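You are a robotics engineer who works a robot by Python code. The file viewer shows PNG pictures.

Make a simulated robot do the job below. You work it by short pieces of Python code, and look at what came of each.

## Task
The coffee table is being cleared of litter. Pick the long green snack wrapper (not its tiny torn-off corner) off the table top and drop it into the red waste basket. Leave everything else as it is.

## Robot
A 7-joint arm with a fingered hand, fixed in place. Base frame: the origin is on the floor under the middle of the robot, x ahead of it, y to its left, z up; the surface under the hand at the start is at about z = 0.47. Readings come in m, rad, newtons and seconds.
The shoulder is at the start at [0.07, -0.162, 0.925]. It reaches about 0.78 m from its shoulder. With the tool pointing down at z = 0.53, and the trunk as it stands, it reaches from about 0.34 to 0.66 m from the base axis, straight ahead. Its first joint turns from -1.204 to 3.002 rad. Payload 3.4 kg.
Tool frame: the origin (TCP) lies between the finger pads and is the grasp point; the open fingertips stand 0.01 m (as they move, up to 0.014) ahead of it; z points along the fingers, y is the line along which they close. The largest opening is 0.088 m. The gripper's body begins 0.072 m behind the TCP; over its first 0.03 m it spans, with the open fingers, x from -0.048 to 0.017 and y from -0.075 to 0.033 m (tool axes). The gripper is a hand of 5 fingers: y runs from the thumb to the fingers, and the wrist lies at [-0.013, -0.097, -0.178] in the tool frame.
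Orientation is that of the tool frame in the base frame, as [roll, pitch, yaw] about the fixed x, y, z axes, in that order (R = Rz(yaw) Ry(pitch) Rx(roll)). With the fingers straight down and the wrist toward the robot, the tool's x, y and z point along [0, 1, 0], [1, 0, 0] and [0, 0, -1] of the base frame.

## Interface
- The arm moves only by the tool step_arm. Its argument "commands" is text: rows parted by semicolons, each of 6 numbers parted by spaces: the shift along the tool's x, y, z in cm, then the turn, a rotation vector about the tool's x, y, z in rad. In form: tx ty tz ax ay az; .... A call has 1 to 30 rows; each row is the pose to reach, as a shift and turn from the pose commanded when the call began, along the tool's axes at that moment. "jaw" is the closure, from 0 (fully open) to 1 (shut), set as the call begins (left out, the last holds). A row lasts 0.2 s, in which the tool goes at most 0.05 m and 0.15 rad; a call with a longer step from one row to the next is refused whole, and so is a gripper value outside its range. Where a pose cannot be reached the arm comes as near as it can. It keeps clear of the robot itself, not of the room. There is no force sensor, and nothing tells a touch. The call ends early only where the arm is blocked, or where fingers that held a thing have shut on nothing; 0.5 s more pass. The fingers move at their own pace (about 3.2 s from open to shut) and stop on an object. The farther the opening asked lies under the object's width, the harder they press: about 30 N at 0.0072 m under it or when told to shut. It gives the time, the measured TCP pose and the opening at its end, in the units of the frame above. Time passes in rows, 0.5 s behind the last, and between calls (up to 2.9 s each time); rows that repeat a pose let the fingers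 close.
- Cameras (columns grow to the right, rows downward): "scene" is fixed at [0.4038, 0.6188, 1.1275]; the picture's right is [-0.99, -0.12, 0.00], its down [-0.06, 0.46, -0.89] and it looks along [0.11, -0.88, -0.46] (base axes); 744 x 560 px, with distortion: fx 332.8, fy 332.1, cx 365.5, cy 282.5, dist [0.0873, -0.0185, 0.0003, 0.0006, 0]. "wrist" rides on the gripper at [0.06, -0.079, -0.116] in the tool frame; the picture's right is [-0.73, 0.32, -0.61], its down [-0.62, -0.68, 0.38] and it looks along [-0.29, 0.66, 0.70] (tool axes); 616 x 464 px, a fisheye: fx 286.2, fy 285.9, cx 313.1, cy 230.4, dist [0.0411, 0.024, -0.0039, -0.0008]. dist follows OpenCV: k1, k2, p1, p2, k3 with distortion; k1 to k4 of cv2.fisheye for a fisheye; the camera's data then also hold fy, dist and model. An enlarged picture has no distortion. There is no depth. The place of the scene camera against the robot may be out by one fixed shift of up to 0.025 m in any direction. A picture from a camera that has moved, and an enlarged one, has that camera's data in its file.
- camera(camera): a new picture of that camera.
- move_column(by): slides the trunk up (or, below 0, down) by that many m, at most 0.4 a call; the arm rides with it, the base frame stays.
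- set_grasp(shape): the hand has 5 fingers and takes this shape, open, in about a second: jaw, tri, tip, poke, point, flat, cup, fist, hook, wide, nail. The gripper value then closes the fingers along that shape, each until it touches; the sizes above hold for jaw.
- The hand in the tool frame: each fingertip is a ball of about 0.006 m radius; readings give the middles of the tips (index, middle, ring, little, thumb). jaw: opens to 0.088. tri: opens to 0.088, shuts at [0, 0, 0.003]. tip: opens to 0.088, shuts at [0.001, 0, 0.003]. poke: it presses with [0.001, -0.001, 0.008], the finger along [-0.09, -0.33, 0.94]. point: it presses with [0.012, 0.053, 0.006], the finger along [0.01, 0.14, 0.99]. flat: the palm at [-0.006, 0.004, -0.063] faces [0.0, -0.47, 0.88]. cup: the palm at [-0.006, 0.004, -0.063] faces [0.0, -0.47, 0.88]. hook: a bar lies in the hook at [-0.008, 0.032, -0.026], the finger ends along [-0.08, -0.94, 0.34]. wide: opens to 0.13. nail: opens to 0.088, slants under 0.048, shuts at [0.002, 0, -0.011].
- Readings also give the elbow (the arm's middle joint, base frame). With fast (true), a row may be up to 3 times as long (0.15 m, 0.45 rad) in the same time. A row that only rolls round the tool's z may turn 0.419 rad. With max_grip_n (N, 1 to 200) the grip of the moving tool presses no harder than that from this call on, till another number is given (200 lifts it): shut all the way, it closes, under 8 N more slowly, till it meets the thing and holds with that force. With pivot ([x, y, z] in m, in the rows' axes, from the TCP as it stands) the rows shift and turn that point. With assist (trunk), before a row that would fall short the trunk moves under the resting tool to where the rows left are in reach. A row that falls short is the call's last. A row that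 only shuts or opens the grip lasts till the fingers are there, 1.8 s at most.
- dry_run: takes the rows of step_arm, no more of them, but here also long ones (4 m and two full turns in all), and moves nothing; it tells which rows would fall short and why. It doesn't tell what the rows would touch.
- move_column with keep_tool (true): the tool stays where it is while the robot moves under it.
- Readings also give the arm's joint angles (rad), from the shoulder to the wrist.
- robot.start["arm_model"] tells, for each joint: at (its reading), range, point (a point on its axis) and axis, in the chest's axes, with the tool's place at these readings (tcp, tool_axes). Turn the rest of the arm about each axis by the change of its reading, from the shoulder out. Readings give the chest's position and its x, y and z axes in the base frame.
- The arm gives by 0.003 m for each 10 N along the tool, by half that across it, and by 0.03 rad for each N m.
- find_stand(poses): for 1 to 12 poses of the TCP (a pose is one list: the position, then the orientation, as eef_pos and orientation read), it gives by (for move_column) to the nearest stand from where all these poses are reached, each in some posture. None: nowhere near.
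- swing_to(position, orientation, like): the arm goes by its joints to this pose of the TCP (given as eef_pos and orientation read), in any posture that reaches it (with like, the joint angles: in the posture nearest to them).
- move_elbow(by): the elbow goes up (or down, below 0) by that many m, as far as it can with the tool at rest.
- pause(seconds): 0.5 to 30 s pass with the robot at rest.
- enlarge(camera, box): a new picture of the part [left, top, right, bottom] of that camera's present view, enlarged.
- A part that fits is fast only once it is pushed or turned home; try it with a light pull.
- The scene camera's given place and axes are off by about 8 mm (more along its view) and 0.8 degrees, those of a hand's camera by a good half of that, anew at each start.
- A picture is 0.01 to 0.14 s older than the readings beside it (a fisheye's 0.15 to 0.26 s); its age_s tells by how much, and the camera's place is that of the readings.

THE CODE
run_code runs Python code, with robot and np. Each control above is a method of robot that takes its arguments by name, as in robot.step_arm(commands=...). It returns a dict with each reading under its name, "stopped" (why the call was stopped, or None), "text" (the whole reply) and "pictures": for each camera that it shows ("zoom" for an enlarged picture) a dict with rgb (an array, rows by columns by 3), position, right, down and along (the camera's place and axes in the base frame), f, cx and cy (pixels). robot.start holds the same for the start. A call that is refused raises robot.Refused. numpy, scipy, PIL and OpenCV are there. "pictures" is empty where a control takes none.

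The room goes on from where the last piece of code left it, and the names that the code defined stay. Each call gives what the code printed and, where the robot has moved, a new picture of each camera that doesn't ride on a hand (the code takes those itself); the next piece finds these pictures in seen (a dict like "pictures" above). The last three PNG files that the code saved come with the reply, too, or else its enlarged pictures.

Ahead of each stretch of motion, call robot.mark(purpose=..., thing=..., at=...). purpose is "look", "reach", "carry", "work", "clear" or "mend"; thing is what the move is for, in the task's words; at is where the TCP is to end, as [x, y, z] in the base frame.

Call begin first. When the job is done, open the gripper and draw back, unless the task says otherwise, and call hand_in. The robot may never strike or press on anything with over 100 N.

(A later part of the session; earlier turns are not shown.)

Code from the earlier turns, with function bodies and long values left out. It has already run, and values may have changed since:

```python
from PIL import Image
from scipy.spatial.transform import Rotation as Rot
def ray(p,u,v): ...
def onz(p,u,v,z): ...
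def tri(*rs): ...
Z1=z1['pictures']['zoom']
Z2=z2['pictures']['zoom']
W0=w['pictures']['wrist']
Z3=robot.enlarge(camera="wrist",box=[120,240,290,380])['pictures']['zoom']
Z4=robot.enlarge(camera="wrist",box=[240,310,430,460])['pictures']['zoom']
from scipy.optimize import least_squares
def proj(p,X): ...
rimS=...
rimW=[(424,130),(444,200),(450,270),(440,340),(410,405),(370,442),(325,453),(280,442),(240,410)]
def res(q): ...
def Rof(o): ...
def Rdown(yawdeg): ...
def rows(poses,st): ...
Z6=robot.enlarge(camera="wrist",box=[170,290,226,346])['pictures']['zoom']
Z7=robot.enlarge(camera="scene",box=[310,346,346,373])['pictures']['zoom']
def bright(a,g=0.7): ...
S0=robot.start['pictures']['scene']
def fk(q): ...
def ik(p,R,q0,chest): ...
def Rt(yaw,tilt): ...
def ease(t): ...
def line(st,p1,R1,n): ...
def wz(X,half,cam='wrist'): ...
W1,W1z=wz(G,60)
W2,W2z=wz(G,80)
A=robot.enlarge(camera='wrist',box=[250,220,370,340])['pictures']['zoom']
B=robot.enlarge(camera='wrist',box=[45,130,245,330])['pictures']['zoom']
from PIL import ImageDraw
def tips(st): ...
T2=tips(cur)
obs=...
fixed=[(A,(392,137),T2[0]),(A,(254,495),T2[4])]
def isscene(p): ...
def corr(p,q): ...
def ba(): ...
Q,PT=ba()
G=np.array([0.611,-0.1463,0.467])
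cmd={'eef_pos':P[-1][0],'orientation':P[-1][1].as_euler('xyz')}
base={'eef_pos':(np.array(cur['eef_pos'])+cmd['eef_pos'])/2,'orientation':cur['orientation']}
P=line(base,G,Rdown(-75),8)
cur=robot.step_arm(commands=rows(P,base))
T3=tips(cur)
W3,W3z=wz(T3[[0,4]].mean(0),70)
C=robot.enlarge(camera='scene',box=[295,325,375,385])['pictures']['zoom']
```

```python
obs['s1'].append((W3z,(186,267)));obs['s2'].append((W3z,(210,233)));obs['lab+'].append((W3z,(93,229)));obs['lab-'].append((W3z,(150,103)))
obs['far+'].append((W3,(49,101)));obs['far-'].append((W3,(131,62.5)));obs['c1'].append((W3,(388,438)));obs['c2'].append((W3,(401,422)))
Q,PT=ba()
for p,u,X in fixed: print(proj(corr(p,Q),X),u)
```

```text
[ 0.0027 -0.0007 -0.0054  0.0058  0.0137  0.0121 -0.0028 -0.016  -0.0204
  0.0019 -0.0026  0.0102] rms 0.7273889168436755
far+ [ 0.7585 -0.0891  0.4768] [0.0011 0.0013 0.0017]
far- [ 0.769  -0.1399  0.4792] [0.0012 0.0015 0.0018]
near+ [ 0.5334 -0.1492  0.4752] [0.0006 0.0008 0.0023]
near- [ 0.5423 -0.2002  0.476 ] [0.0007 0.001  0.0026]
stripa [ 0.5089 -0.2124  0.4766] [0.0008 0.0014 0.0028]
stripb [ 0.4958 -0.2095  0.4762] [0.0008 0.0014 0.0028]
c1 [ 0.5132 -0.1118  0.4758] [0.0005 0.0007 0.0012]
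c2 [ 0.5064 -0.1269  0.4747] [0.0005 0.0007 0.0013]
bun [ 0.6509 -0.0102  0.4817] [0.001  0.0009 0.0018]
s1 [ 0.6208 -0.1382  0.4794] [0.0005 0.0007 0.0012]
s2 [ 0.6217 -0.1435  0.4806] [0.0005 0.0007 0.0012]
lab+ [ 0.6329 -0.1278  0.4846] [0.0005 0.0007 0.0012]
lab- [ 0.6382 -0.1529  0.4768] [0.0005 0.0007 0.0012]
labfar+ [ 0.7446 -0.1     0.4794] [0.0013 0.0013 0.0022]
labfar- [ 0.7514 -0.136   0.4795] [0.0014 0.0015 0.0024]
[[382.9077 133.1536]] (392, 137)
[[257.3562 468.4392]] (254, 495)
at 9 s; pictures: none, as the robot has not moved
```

```python
C3=C
C2=dict(C3)
tmp=robot.enlarge(camera='scene',box=[295,315,375,375])['pictures']['zoom']
# thumb knuckle lower edge, seen at hover and now
o,d=ray(corr(tmp,Q),329,292); yk=T2[4][1]+0.018; K2=o+d*(yk-o[1])/d[1]
o,d=ray(corr(C3,Q),333.5,406.5); yk=T3[4][1]+0.018; K3=o+d*(yk-o[1])/d[1]
print(K2,K3,K3-K2,T3[4]-T2[4])
im=Image.fromarray(bright(W1['rgb'])).crop((220,180,400,420)).resize((720,960),Image.BICUBIC);d=ImageDraw.Draw(im)
st1={'eef_pos':[0.5374,-0.1113,0.8113],'orientation':[-3.139,-0.002,1.572],'fingertips':[[0,0.0493,0.0021],[0,-0.0504,0.0013]]}
for X in tips(st1):
    p=corr(W1,Q);u,v=(proj(p,X)[0]-[220,180]+0.5)*4;r=4*286*0.006/np.linalg.norm(X-p['position']);d.ellipse([u-r,v-r,u+r,v+r],outline='red')
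im.save('a.png')
D=robot.enlarge(camera='scene',box=[318,355,346,376])['pictures']['zoom'];Image.fromarray(bright(D['rgb'],0.6)).save('b.png')
D2=robot.enlarge(camera='wrist',box=[300,225,350,275])['pictures']['zoom'];Image.fromarray(bright(D2['rgb'],0.6)).save('c.png')
```

```text
[ 0.5965 -0.1034  0.5608] [ 0.6006 -0.1063  0.4766] [ 0.0041 -0.0029 -0.0842] [ 0.0029 -0.0029 -0.0827]
at 9 s; pictures: a.png, b.png, c.png
```

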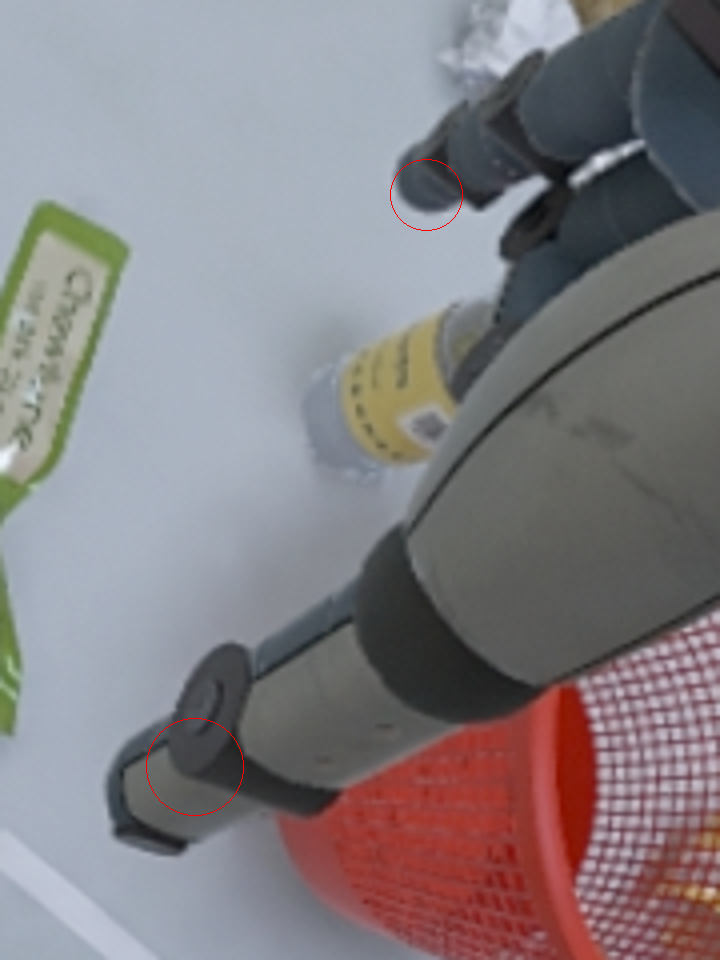

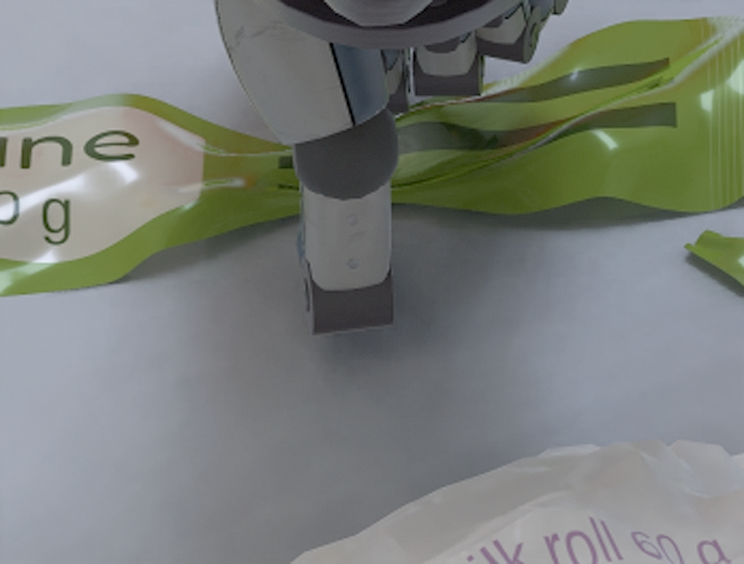

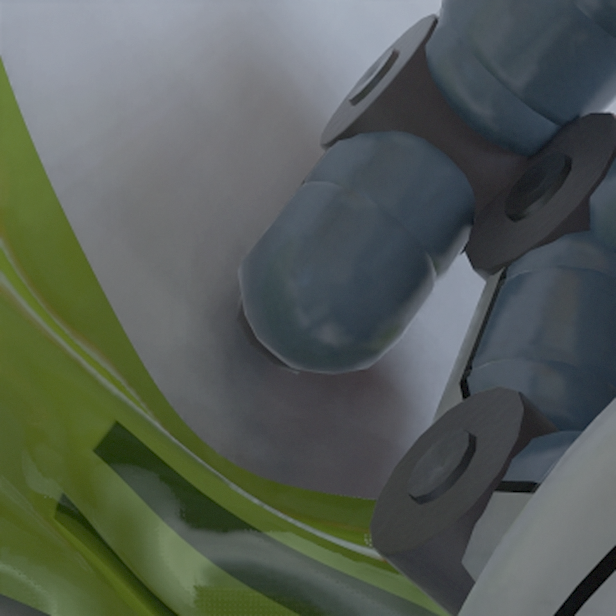

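```python
cur=robot.step_arm(commands='; '.join(['0 0 0.15 0 0 0']*5),jaw=1.0,max_grip_n=5);print(cur['text'],cur['stopped'])
W4,W4z=wz(tips(cur)[[0,4]].mean(0),70)
C=robot.enlarge(camera='scene',box=[270,320,375,390])['pictures']['zoom']
for n,p in (('a',W4),('b',W4z),('c',C)):
    Image.fromarray(bright(p['rgb'])).save(n+'.png')
```

```text
clock: 10.3
eef_pos: [0.6105, -0.1459, 0.4657]
orientation: [3.14, -0.002, 0.261]
finger_gap: 0.0158
shape: nail
fingertips: [[0.0026, 0.007, -0.0106], [-0.0079, -0.0026, -0.0397], [-0.0209, -0.0065, -0.046], [-0.0315, -0.0067, -0.0519], [0.0012, -0.0208, -0.0126]]
joint angles: [1.553, 0.091, -2.358, 0.901, -1.646, 1.299, -0.915]
elbow: [0.3774, -0.1684, 0.7792]
joints allow a turn about the tool's z of: [0.175, -1.571]
trunk travel left (down, up): [-0.292, 0.648]
chest position: [0.0003, -0.0013, 0.8044]
chest axes: [[1.0, 0.0, -0.0011], [0.0, 1.0, 0.001], [0.0011, -0.001, 1.0]] None
at 11 s; pictures: scene, a.png, b.png, c.png
```

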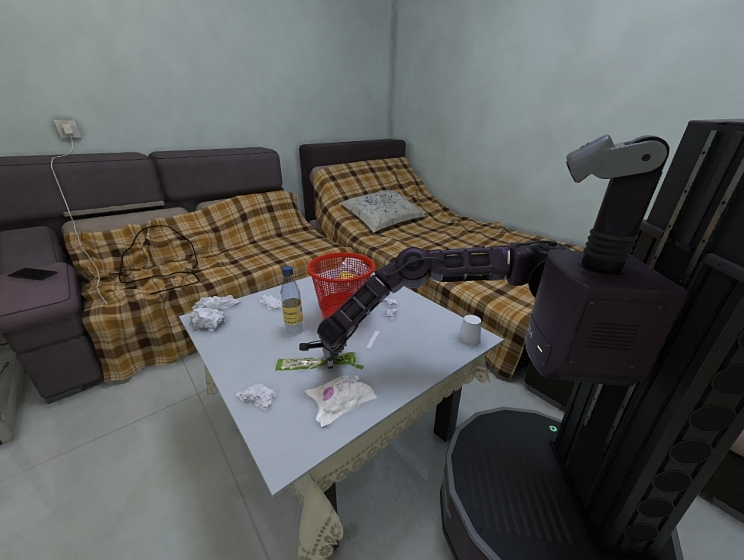

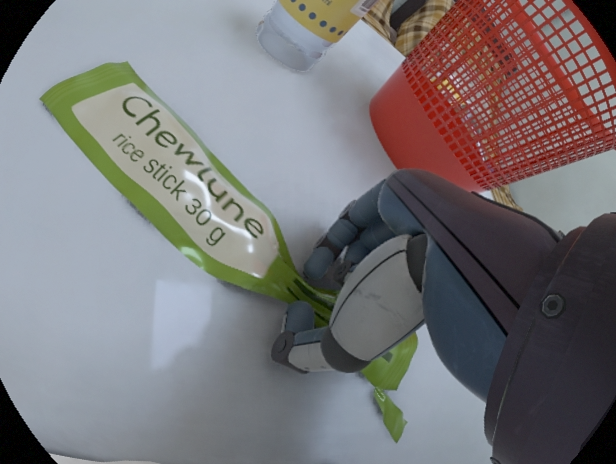

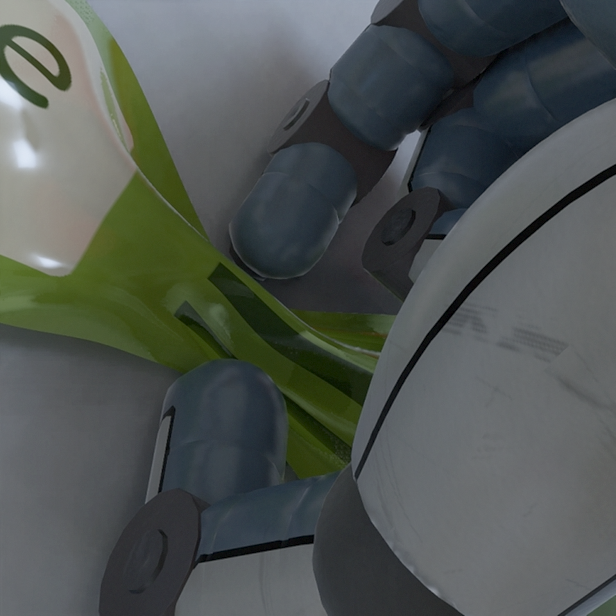

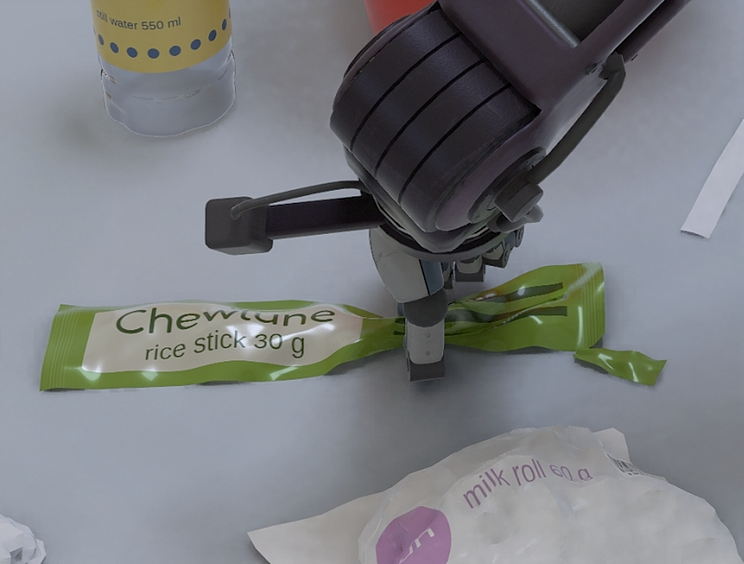

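```python
E=robot.enlarge(camera='scene',box=[340,350,370,373])['pictures']['zoom'];Image.fromarray(bright(E['rgb'],0.6)).save('a.png')
E2=robot.enlarge(camera='wrist',box=[335,345,440,450])['pictures']['zoom'];Image.fromarray(bright(E2['rgb'],0.6)).save('b.png')
```

```text
at 11 s; pictures: a.png, b.png
```

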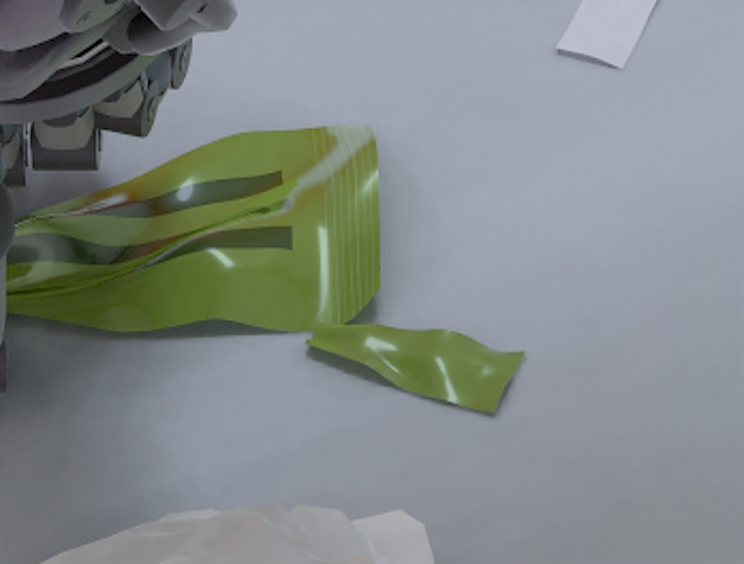

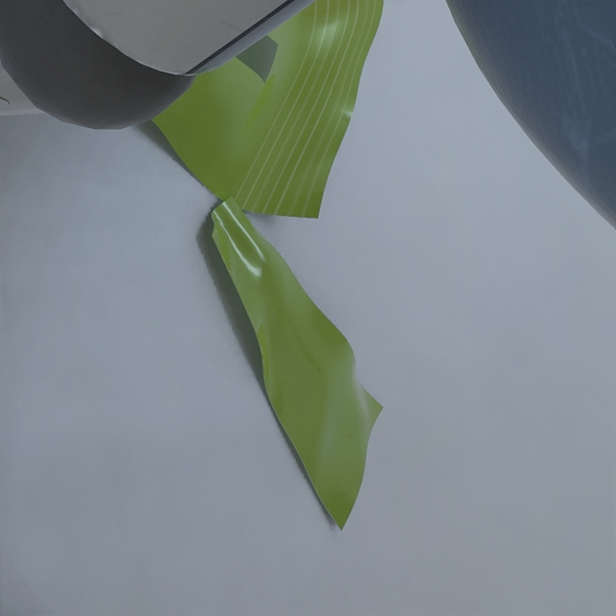

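```python
robot.mark(purpose="carry",thing="long green snack wrapper",at=[0.61,-0.41,0.68])
L=[(0.2,-0.15),(0.55,-0.5),(0.8,-1.2),(0.9,-2.0),(0.9,-2.8),(0.9,-3.6),(0.9,-4.4),(0.9,-5.2)]
cur=robot.step_arm(commands='; '.join('0 %.2f %.2f 0 0 0'%l for l in L));print(cur['text'],cur['stopped'])
W5,W5z=wz(tips(cur)[[0,4]].mean(0),70)
C5=robot.enlarge(camera='scene',box=[270,315,375,385])['pictures']['zoom']
for n,p in (('a',W5),('b',W5z),('c',C5)):
    Image.fromarray(bright(p['rgb'])).save(n+'.png')
```

```text
clock: 12.7
eef_pos: [0.6129, -0.1548, 0.5174]
orientation: [-3.141, 0.0, 0.261]
finger_gap: 0.0
shape: nail
fingertips: [[0.0038, -0.0013, -0.012], [-0.0062, -0.0018, -0.048], [-0.0212, -0.0046, -0.0541], [-0.0321, -0.0066, -0.0579], [0.001, -0.0128, -0.0113]]
joint angles: [1.681, 0.154, -2.334, 1.023, -1.625, 1.358, -0.93]
elbow: [0.3794, -0.1882, 0.8193]
joints allow a turn about the tool's z of: [0.175, -1.571]
trunk travel left (down, up): [-0.292, 0.648]
chest position: [0.0004, -0.0014, 0.8044]
chest axes: [[1.0, 0.0, -0.0013], [0.0, 1.0, 0.0011], [0.0013, -0.0011, 1.0]] None
at 13 s; pictures: scene, a.png, b.png, c.png
```

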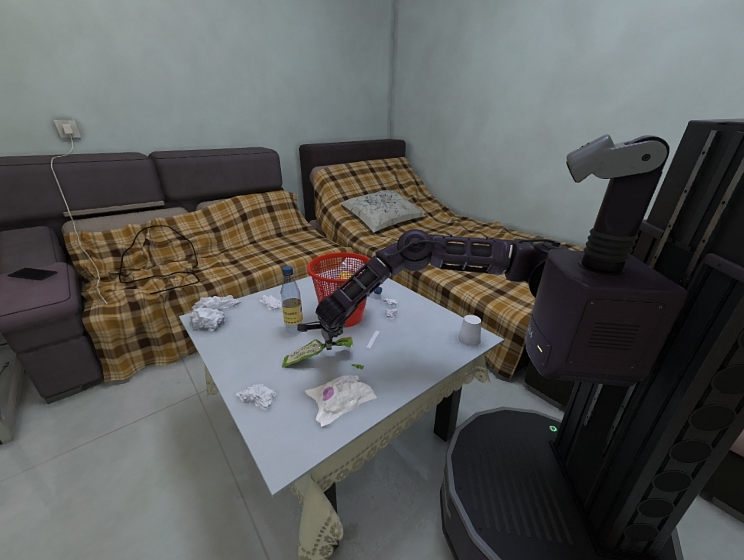

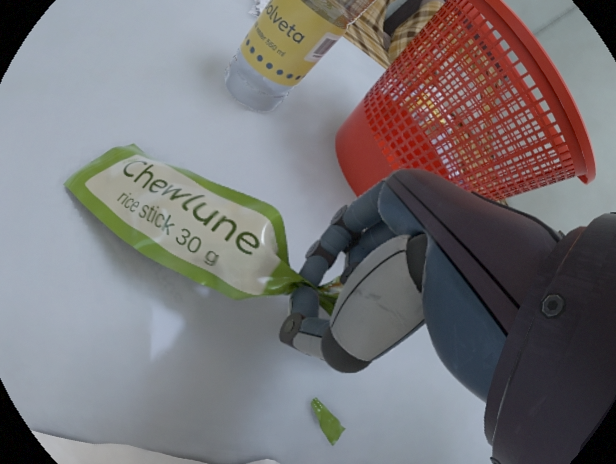

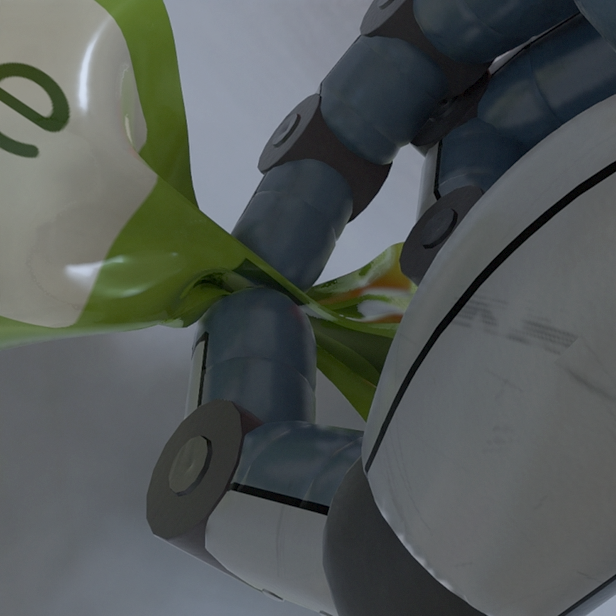

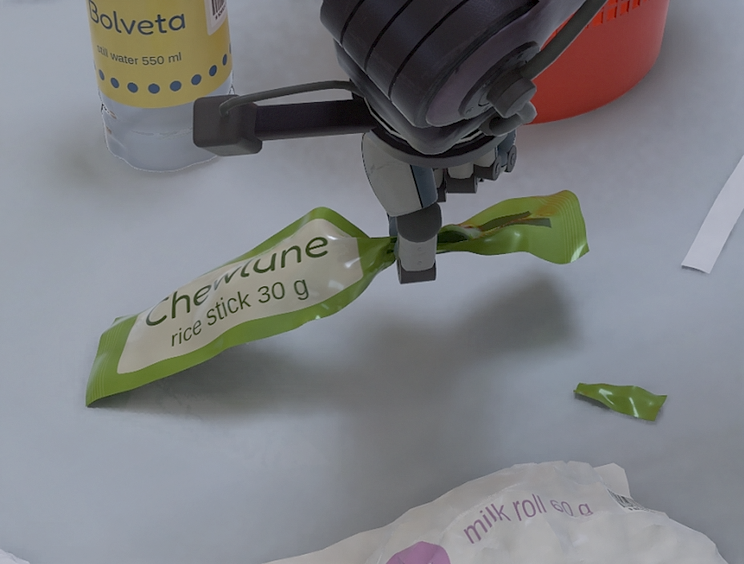

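```python
def lift_path(st,p1,yaw1,tilt1,n):
    p0=np.array(st['eef_pos']);out=[]
    for i in range(1,n+1):
        s=ease(i/n);p=p0+(np.array(p1)-p0)*np.array([s*s,s**3,s]);out.append((p,Rt(-75+(yaw1+75)*s**1.5,tilt1*s)))
    return out
for yaw,tilt in((-45,0),(-45,8),(-35,0),(-60,12)):
    P=lift_path(cur,[0.60,-0.2,0.80],yaw,tilt,14)
    print(yaw,tilt,robot.dry_run(commands=rows(P+[([0.6,-0.3,0.8],Rt(yaw,tilt)),([0.61,-0.42,0.8],Rt(yaw,tilt)),([0.61,-0.42,0.66],Rt(yaw,tilt))],cur))['text'].split('\n')[0])
def res(q):
    r=[]
    for p,L in((Z2,rimS),(Z4,rimW),(W5,[(505,3),(545,52),(575,105),(594,160)]),(W2,[(445,5),(490,62),(525,118),(553,172)])):
        for u in L:
            x=onz(corr(p,Q),*u,q[2]) if p is Z2 or p is Z4 else None
            if x is not None: r.append(np.hypot(x[0]-q[0],x[1]-q[1])-q[3])
    return r
s=least_squares(res,[0.57,-0.36,0.66,0.11]);print('rim',s.x,np.array(s.fun))
print('base front',onz(corr(Z2,Q),378,367,0.473),'cap',tri(ray(corr(Z2,Q),174,148),ray(corr(W0,Q),340,270)))
# turn of the torn corner
a=[onz(corr(Z1,Q),*u,0.475) for u in((564,291),(622,327),(641,307))];b=[onz(corr(C5,Q),*u,0.475) for u in((574,391),(655,420),(667,396))]
for t in(a,b):
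    v=t[0]-(t[1]+t[2])/2;print(np.mean(t,0),np.degrees(np.arctan2(v[1],v[0])))
```

```text
-45 0 every row is in reach
-45 8 every row is in reach
-35 0 every row is in reach
-60 12 every row is in reach
rim [ 0.6119 -0.3814  0.6809  0.1167] [-0.003  -0.0005  0.0029  0.0036 -0.0011 -0.0038 -0.0016  0.0021  0.0036
  0.001   0.0003 -0.0031  0.0006 -0.0005  0.0003  0.0003 -0.0001 -0.0003
 -0.0007 -0.0001  0.0001]
base front [ 0.6058 -0.3178  0.473 ] cap (array([ 0.7594, -0.2787,  0.709 ]), [0.0023348691039814687, 0.0023348691039812505])
[ 0.5219 -0.1247  0.475 ] -22.867738148802292
[ 0.519  -0.1231  0.475 ] -9.70054781674424
at 13 s; pictures: scene
```

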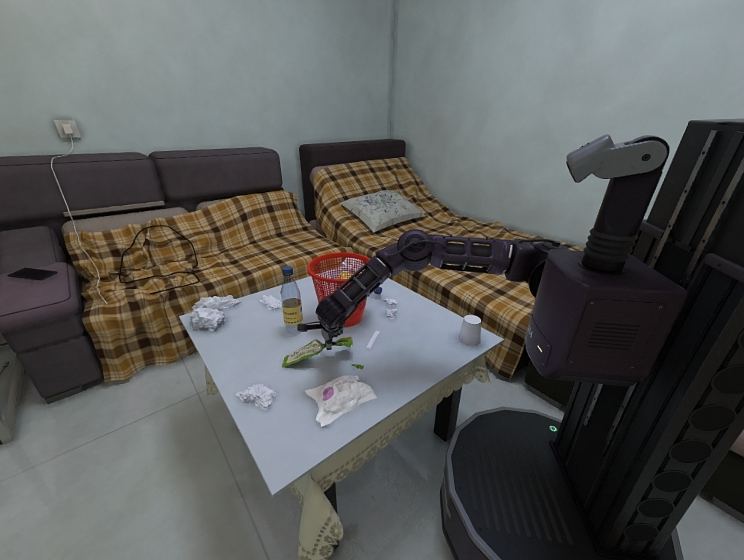

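```python
robot.mark(purpose="carry",thing="long green snack wrapper",at=[0.60,-0.39,0.70])
P=lift_path(cur,[0.60,-0.19,0.83],-45,0,15)
cur=robot.step_arm(commands=rows(P,cur));print(cur['text'],cur['stopped'])
W6=robot.camera(camera='wrist')['pictures']['wrist']
S6,C6=wz(np.array(cur['eef_pos'])+[0.02,0,-0.06],65,'scene')
for n,p in (('a',W6),('c',C6)):
    Image.fromarray(bright(p['rgb'])).save(n+'.png')
```

```text
clock: 16.3
eef_pos: [0.6001, -0.1896, 0.8307]
orientation: [-3.141, 0.002, 0.784]
finger_gap: 0.0
shape: nail
fingertips: [[0.0038, -0.0013, -0.012], [-0.0062, -0.0018, -0.048], [-0.0212, -0.0046, -0.0541], [-0.0321, -0.0066, -0.0579], [0.001, -0.0128, -0.0113]]
joint angles: [2.377, 0.358, -2.337, 1.244, -1.382, 1.382, -1.716]
elbow: [0.29, -0.2509, 1.0068]
joints allow a turn about the tool's z of: [0.175, -1.047]
trunk travel left (down, up): [-0.292, 0.648]
chest position: [0.0002, -0.0016, 0.8039]
chest axes: [[1.0, 0.0, -0.001], [0.0, 1.0, 0.0014], [0.001, -0.0014, 1.0]] None
at 16 s; pictures: scene, a.png, c.png
```

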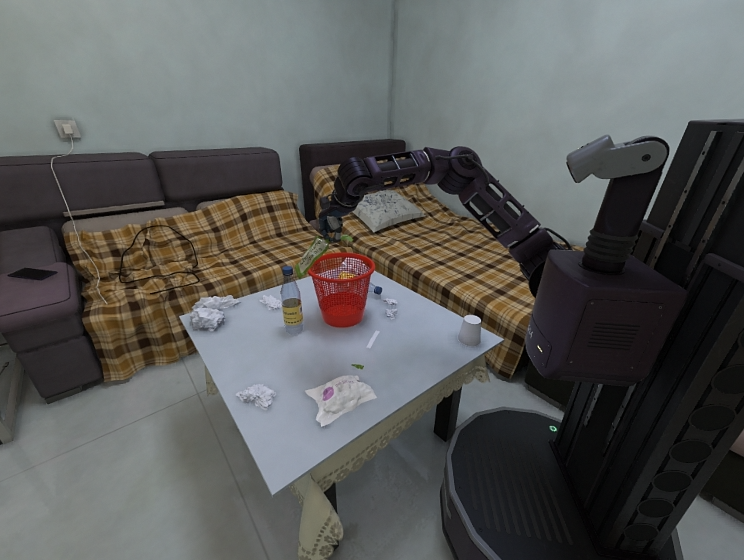

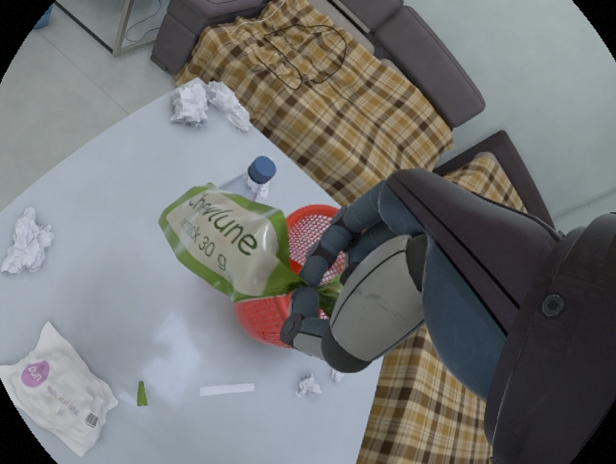

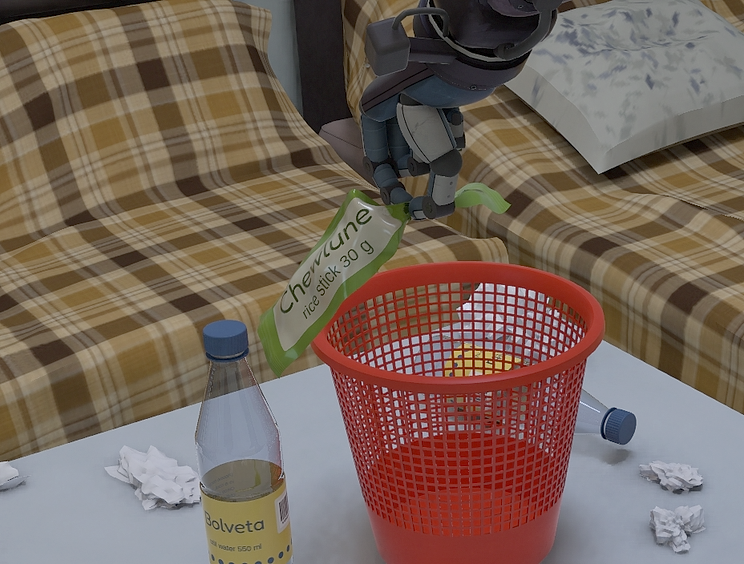

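```python
R6=Rof(cur['orientation']);p6=np.array(cur['eef_pos'])
ends={}
for k,(a,b) in {'far+':((277,376),(159,222)),'far-':((260,316),(211,184)),'sh+':((392,258),(234,302)),'sh-':((354,188),(281,210)),'pinch':((411,209),(304,287))}.items():
    x,e=tri(ray(corr(C6,Q),*a),ray(corr(W6,Q),*b));ends[k]=R6.inv().apply(x-p6);print(k,x,np.array(e),'tool',ends[k])
# short end: 0.085 m from the pinch along the ray
pin=tips(cur)[[0,4]].mean(0);print(pin,proj(corr(C6,Q),pin))
for u in((510,207),(497,214),(470,183)):
    o,d=ray(corr(C6,Q),*u);b=d@(o-pin);t=-b+np.sqrt(b*b-(np.sum((o-pin)**2)-0.085**2));x=o+t*d;print(u,x,'tool',R6.inv().apply(x-p6))
```

```text
far+ [ 0.6762 -0.1375  0.7515] [0.0003 0.0003] tool [0.0909 0.0169 0.079 ]
far- [ 0.6966 -0.1758  0.7737] [0.0001 0.0001] tool [0.0782 0.0584 0.0568]
sh+ [ 0.6004 -0.1469  0.8286] [0.0011 0.0011] tool [ 0.0304 -0.03    0.0021]
sh- [ 0.6257 -0.1581  0.8676] [0.0015 0.0015] tool [ 0.0403 -0.0043 -0.037 ]
pinch [ 0.5959 -0.174   0.849 ] [0.0012 0.0012] tool [ 0.008  -0.014  -0.0183]
[ 0.5968 -0.1829  0.8423] [[411.2182 214.5543]]
(510, 207) [ 0.5467 -0.2492  0.8245] tool [-0.0799  0.0045  0.0064]
(497, 214) [ 0.5562 -0.2534  0.8178] tool [-0.0761  0.0141  0.013 ]
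(470, 183) [ 0.5754 -0.2648  0.8345] tool [-0.0706  0.0358 -0.0037]
at 16 s; pictures: none, as the robot has not moved
```

```python
BC=np.array([0.612,-0.383]);RZ=0.681
def sm(t): t=np.clip(t,0,1);return t*t*(3-2*t)
def drop_path(yaw1,tilt1,zend,n=20):
    R1=Rt(yaw1,tilt1);Rh=Rdown(yaw1)
    far=R1.apply((ends['far+']+ends['far-'])/2);sh=R1.apply([-0.08,0.015,0.005])
    mid=(far+sh)/2
    e=np.r_[BC-mid[:2]-Rh.apply([0.008,-0.005,0])[:2],zend]
    out=[]
    for i in range(1,n+1):
        t=i/n;a=sm(t/0.62);b=sm((t-0.42)/0.58);c=sm(t/0.75)
        out.append((np.r_[p6[:2]+(e[:2]-p6[:2])*a,p6[2]+(zend-p6[2])*b],Rt(-45+(yaw1+45)*c,tilt1*sm((t-0.1)/0.7))))
    return out
def clear(X):
    r=np.hypot(*(X[:2]-BC));d=np.hypot(r-0.11,X[2]-(RZ-0.004))-0.008
    if X[2]<RZ: d=min(d,abs(0.103-0.03*(RZ-X[2])/0.205-r))
    return d
pts={'far+':ends['far+'],'far-':ends['far-'],'short':[-0.08,0,0.01],'short2':[-0.075,0.04,0],'cam':[0.06,-0.079,-0.116],'idx':[0,0.06,0],'thumb':[0,-0.06,0],'body':[0.017,-0.075,-0.072]}
for yaw,tilt in((-45,-25),(-30,-25),(-15,-25),(0,-25)):
    P=drop_path(yaw,tilt,0.67)
    print(yaw,tilt,P[-1][0],{k:round(min(clear(p+R.apply(v)) for p,R in P),3) for k,v in pts.items()})
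    print(robot.dry_run(commands=rows(P,cur))['text'].split('\n')[0])
    q=np.array(cur['joint angles'])
    for p,R in P: q,e=ik(p,R,q,np.array(cur['chest position']))
    print(q,e,fk(q)[2][[3,5]]+cur['chest position'])
```

```text
-45 -25 [ 0.6007 -0.3641  0.67  ] {'far+': np.float64(0.031), 'far-': np.float64(0.025), 'short': np.float64(0.032), 'short2': np.float64(0.043), 'cam': np.float64(0.074), 'idx': np.float64(0.062), 'thumb': np.float64(0.02), 'body': np.float64(0.043)}
every row is in reach
[ 2.0541  0.4786 -2.5656  1.0982 -1.5952  1.2768 -1.986 ] 3.7371386428138894e-06 [[ 0.3296 -0.2901  0.9142]
 [ 0.5773 -0.2506  0.8365]]
-30 -25 [ 0.5962 -0.3677  0.67  ] {'far+': np.float64(0.031), 'far-': np.float64(0.025), 'short': np.float64(0.032), 'short2': np.float64(0.043), 'cam': np.float64(0.074), 'idx': np.float64(0.062), 'thumb': np.float64(0.02), 'body': np.float64(0.043)}
every row is in reach
[ 2.1407  0.5968 -2.5637  1.3162 -1.7394  1.1311 -2.0668] 4.301643765366756e-06 [[ 0.3048 -0.3223  0.9271]
 [ 0.5442 -0.2641  0.8364]]
-15 -25 [ 0.5928 -0.3723  0.67  ] {'far+': np.float64(0.031), 'far-': np.float64(0.025), 'short': np.float64(0.032), 'short2': np.float64(0.043), 'cam': np.float64(0.074), 'idx': np.float64(0.062), 'thumb': np.float64(0.02), 'body': np.float64(0.043)}
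every row is in reach
[ 2.1942  0.728  -2.5409  1.4576 -1.8644  0.997  -2.2213] 5.7204438885721465e-06 [[ 0.279  -0.3551  0.9265]
 [ 0.5157 -0.2857  0.8364]]
0 -25 [ 0.5907 -0.3777  0.67  ] {'far+': np.float64(0.031), 'far-': np.float64(0.025), 'short': np.float64(0.032), 'short2': np.float64(0.043), 'cam': np.float64(0.074), 'idx': np.float64(0.062), 'thumb': np.float64(0.02), 'body': np.float64(0.043)}
every row is in reach
[ 2.2131  0.867  -2.4887  1.5296 -1.9199  0.8658 -2.4738] 7.498367218683515e-06 [[ 0.2536 -0.3859  0.9143]
 [ 0.4938 -0.3139  0.8364]]
at 16 s; pictures: scene
```

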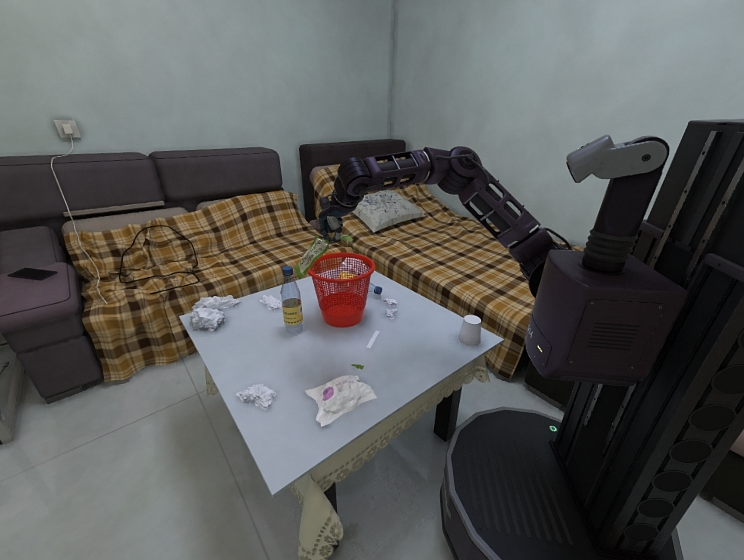

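```python
P=drop_path(-30,-25,0.67)
robot.mark(purpose="carry",thing="long green snack wrapper",at=P[-1][0].tolist())
cur=robot.step_arm(commands=rows(P,cur));print(cur['text'],cur['stopped'])
W7=robot.camera(camera='wrist')['pictures']['wrist']
C7=robot.enlarge(camera='scene',box=[270,220,420,335])['pictures']['zoom']
for n,p in (('a',W7),('c',C7)):
    Image.fromarray(bright(p['rgb'])).save(n+'.png')
```

```text
clock: 20.7
eef_pos: [0.5968, -0.3677, 0.6685]
orientation: [3.139, 0.439, 1.045]
finger_gap: 0.0
shape: nail
fingertips: [[0.0038, -0.0013, -0.012], [-0.0062, -0.0018, -0.048], [-0.0212, -0.0046, -0.0541], [-0.0321, -0.0066, -0.0579], [0.0021, -0.0133, -0.0118]]
joint angles: [2.065, 0.675, -2.374, 1.33, -1.873, 1.248, -2.08]
elbow: [0.3018, -0.3396, 0.9102]
joints allow a turn about the tool's z of: [0.524, -0.524]
trunk travel left (down, up): [-0.292, 0.648]
chest position: [0.0015, -0.0022, 0.8059]
chest axes: [[1.0, 0.0, -0.001], [0.0, 1.0, 0.0018], [0.001, -0.0018, 1.0]] None
at 21 s; pictures: scene, a.png, c.png
```

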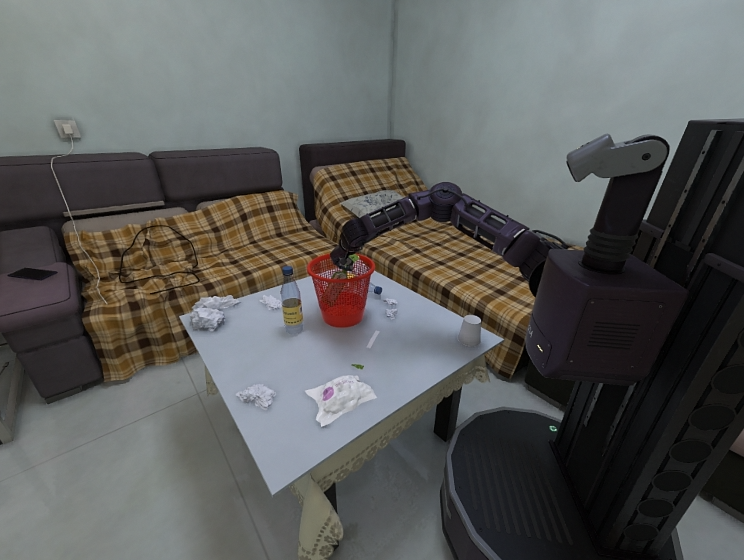

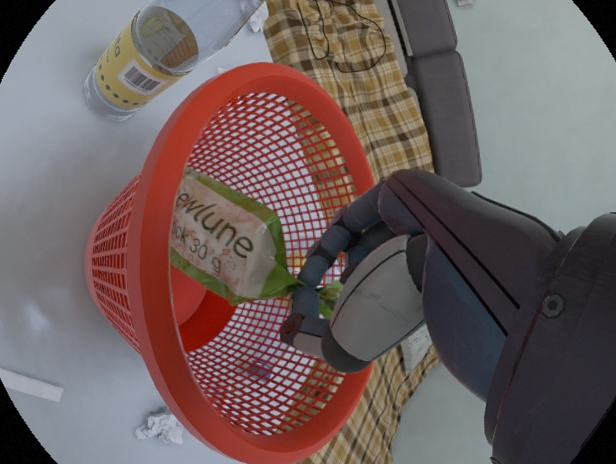

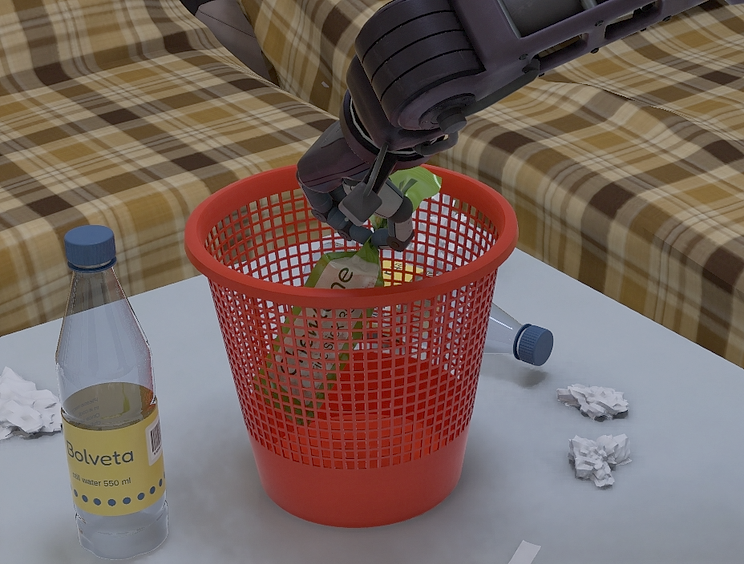

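```python
robot.mark(purpose="clear",thing="long green snack wrapper",at=[0.56,-0.34,0.85])
cur=robot.step_arm(commands='0 0 0 0 0 0',jaw=0.3);print(cur['text'],cur['stopped'])
W8=robot.camera(camera='wrist')['pictures']['wrist']
C8=robot.enlarge(camera='scene',box=[270,220,420,335])['pictures']['zoom']
for n,p in (('a',W8),('c',C8)):
    Image.fromarray(bright(p['rgb'])).save(n+'.png')
```

```text
clock: 21.8
eef_pos: [0.5967, -0.3679, 0.669]
orientation: [3.138, 0.437, 1.044]
finger_gap: 0.0611
shape: nail
fingertips: [[-0.0001, 0.0368, -0.0025], [-0.0067, -0.0029, -0.0404], [-0.0215, -0.0068, -0.0478], [-0.0314, -0.0068, -0.0539], [0.0003, -0.0374, -0.0033]]
joint angles: [2.066, 0.675, -2.374, 1.33, -1.871, 1.248, -2.08]
elbow: [0.3038, -0.3402, 0.9082]
joints allow a turn about the tool's z of: [0.524, -0.524]
trunk travel left (down, up): [-0.292, 0.648]
chest position: [0.0015, -0.0022, 0.8059]
chest axes: [[1.0, 0.0, -0.001], [0.0, 1.0, 0.0019], [0.001, -0.0019, 1.0]] None
at 22 s; pictures: scene, a.png, c.png
```

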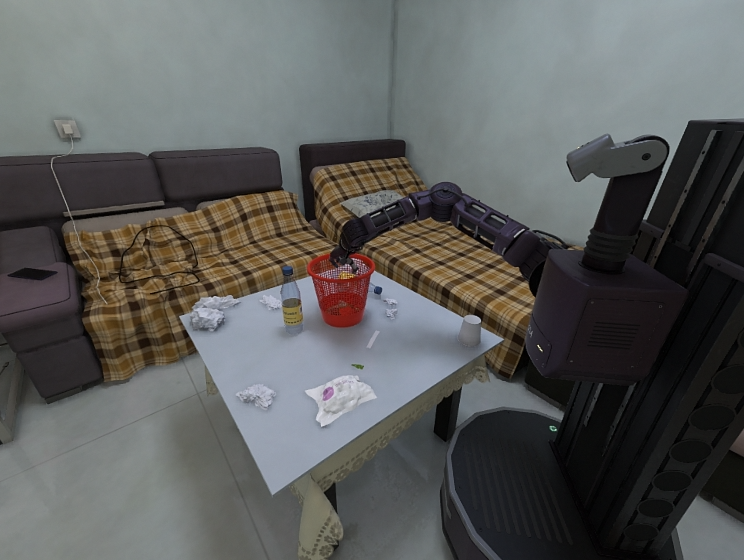

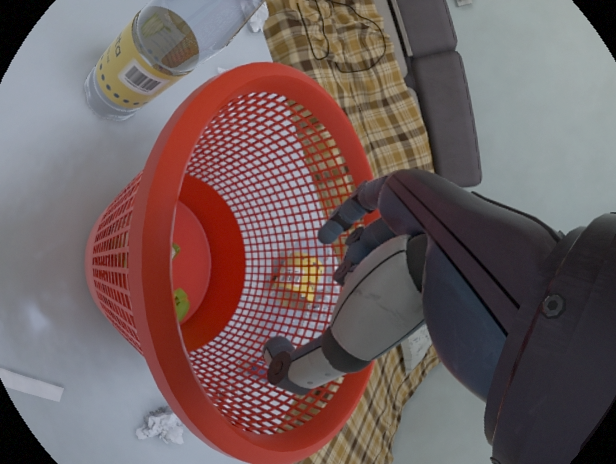

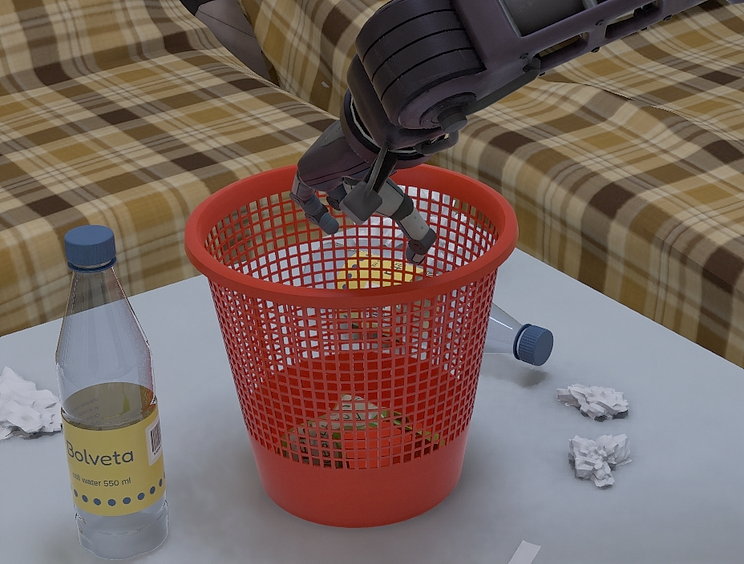

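```python
p0=np.array(cur['eef_pos']);e=np.array([0.56,-0.36,0.85]);n=10
robot.mark(purpose="clear",thing="red waste basket",at=e.tolist())
P=[(p0+(e-p0)*np.array([s*s,s*s,s]),Rt(-30,-25+15*s*s)) for s in [ease(i/n) for i in range(1,n+1)]]
d=robot.dry_run(commands=rows(P,cur))['text'];print(d)
if d.startswith('every row'):
    cur=robot.step_arm(commands=rows(P,cur),jaw=0.0);print(cur['text'],cur['stopped'])
W9=robot.camera(camera='wrist')['pictures']['wrist']
C9=robot.enlarge(camera='scene',box=[240,230,440,380])['pictures']['zoom']
S9=robot.camera(camera='scene')['pictures']['scene']
Image.fromarray(bright(W9['rgb'])).save('a.png');Image.fromarray(C9['rgb']).save('b.png')
Image.fromarray(np.vstack([S0['rgb'][240:440,170:510],S9['rgb'][240:440,170:510]])).resize((850,1000),Image.BICUBIC).save('c.png')
```

```text
every row is in reach
fingertips at the last pose, as now bent (base frame): [[0.592, -0.378, 0.854], [0.557, -0.358, 0.891], [0.548, -0.367, 0.9], [0.543, -0.375, 0.908], [0.528, -0.341, 0.853]]
clock: 24.4
eef_pos: [0.56, -0.3602, 0.8497]
orientation: [-3.139, 0.175, 1.053]
finger_gap: 0.088
shape: nail
fingertips: [[0.0001, 0.0487, 0.0025], [-0.0067, -0.0029, -0.0404], [-0.0209, -0.0052, -0.0467], [-0.029, -0.0069, -0.0527], [0.0008, -0.051, 0.0012]]
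joint angles: [2.459, 0.763, -2.293, 1.306, -1.581, 1.396, -2.316]
elbow: [0.2356, -0.3619, 0.9787]
joints allow a turn about the tool's z of: [0.349, -0.524]
trunk travel left (down, up): [-0.292, 0.648]
chest position: [0.0001, -0.0019, 0.8067]
chest axes: [[1.0, 0.0, -0.0008], [0.0, 1.0, 0.002], [0.0008, -0.002, 1.0]] None
at 24 s; pictures: scene, a.png, b.png, c.png
```

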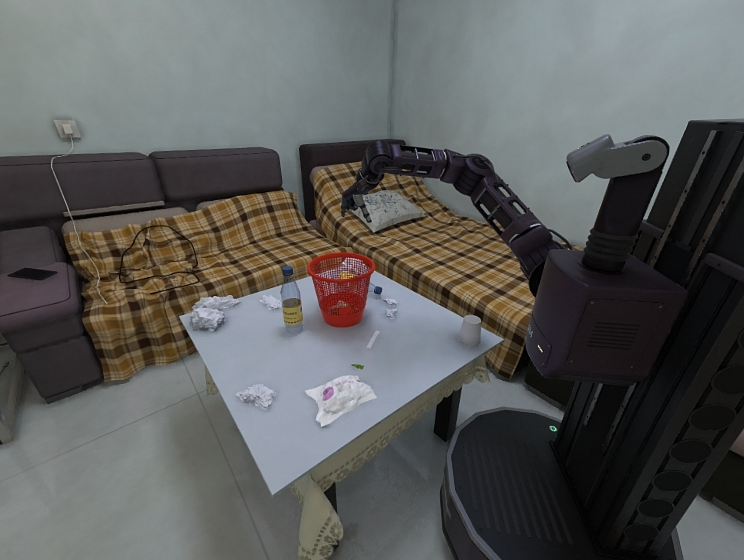

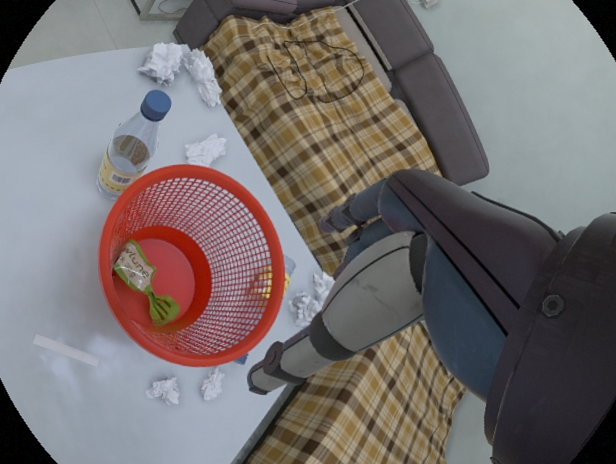

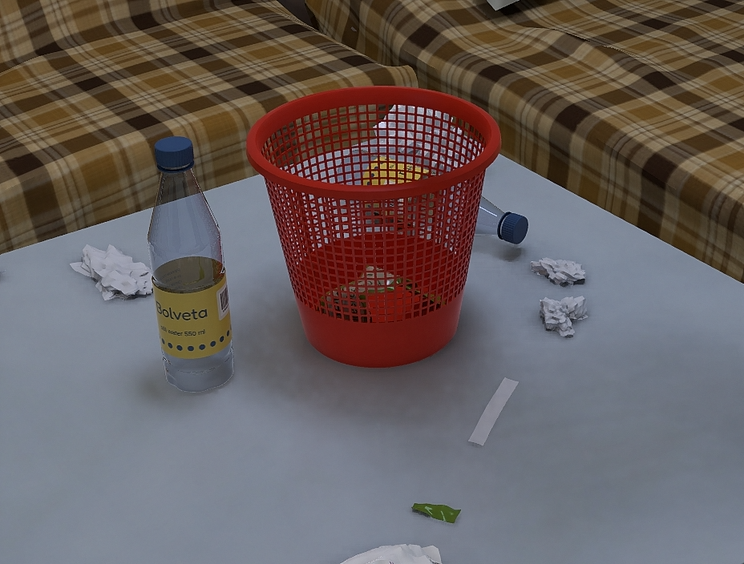

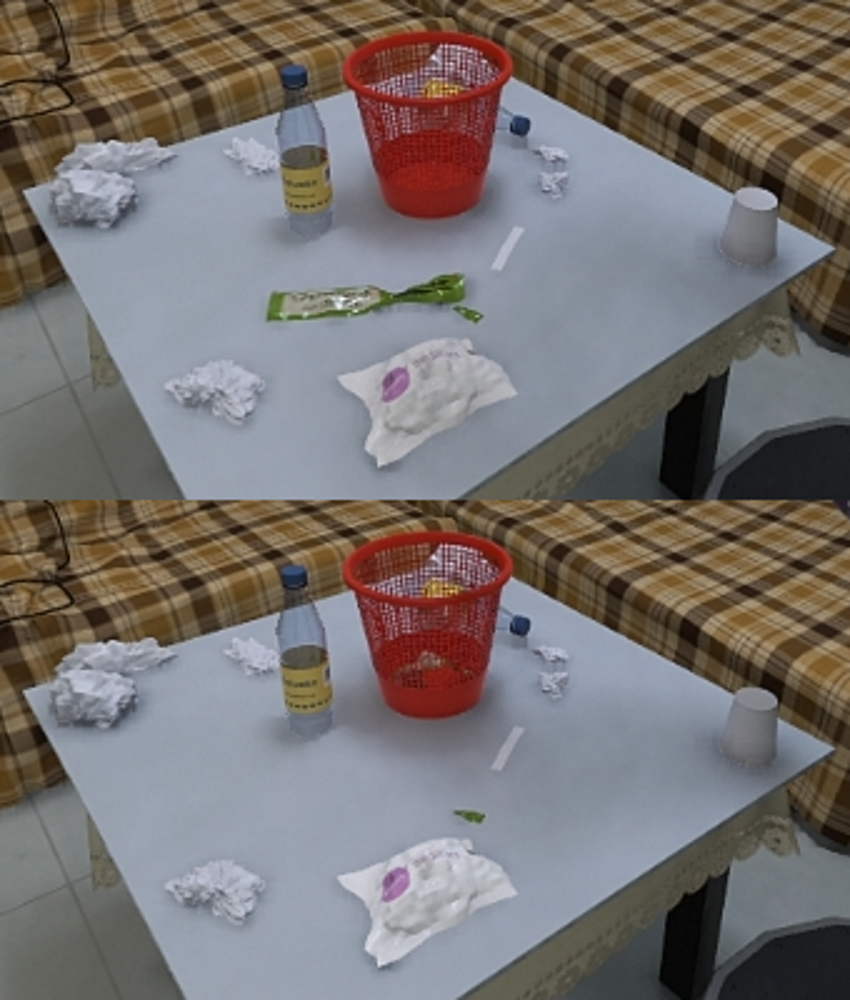

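Request:
hand_in()

```text
Handed in.
```

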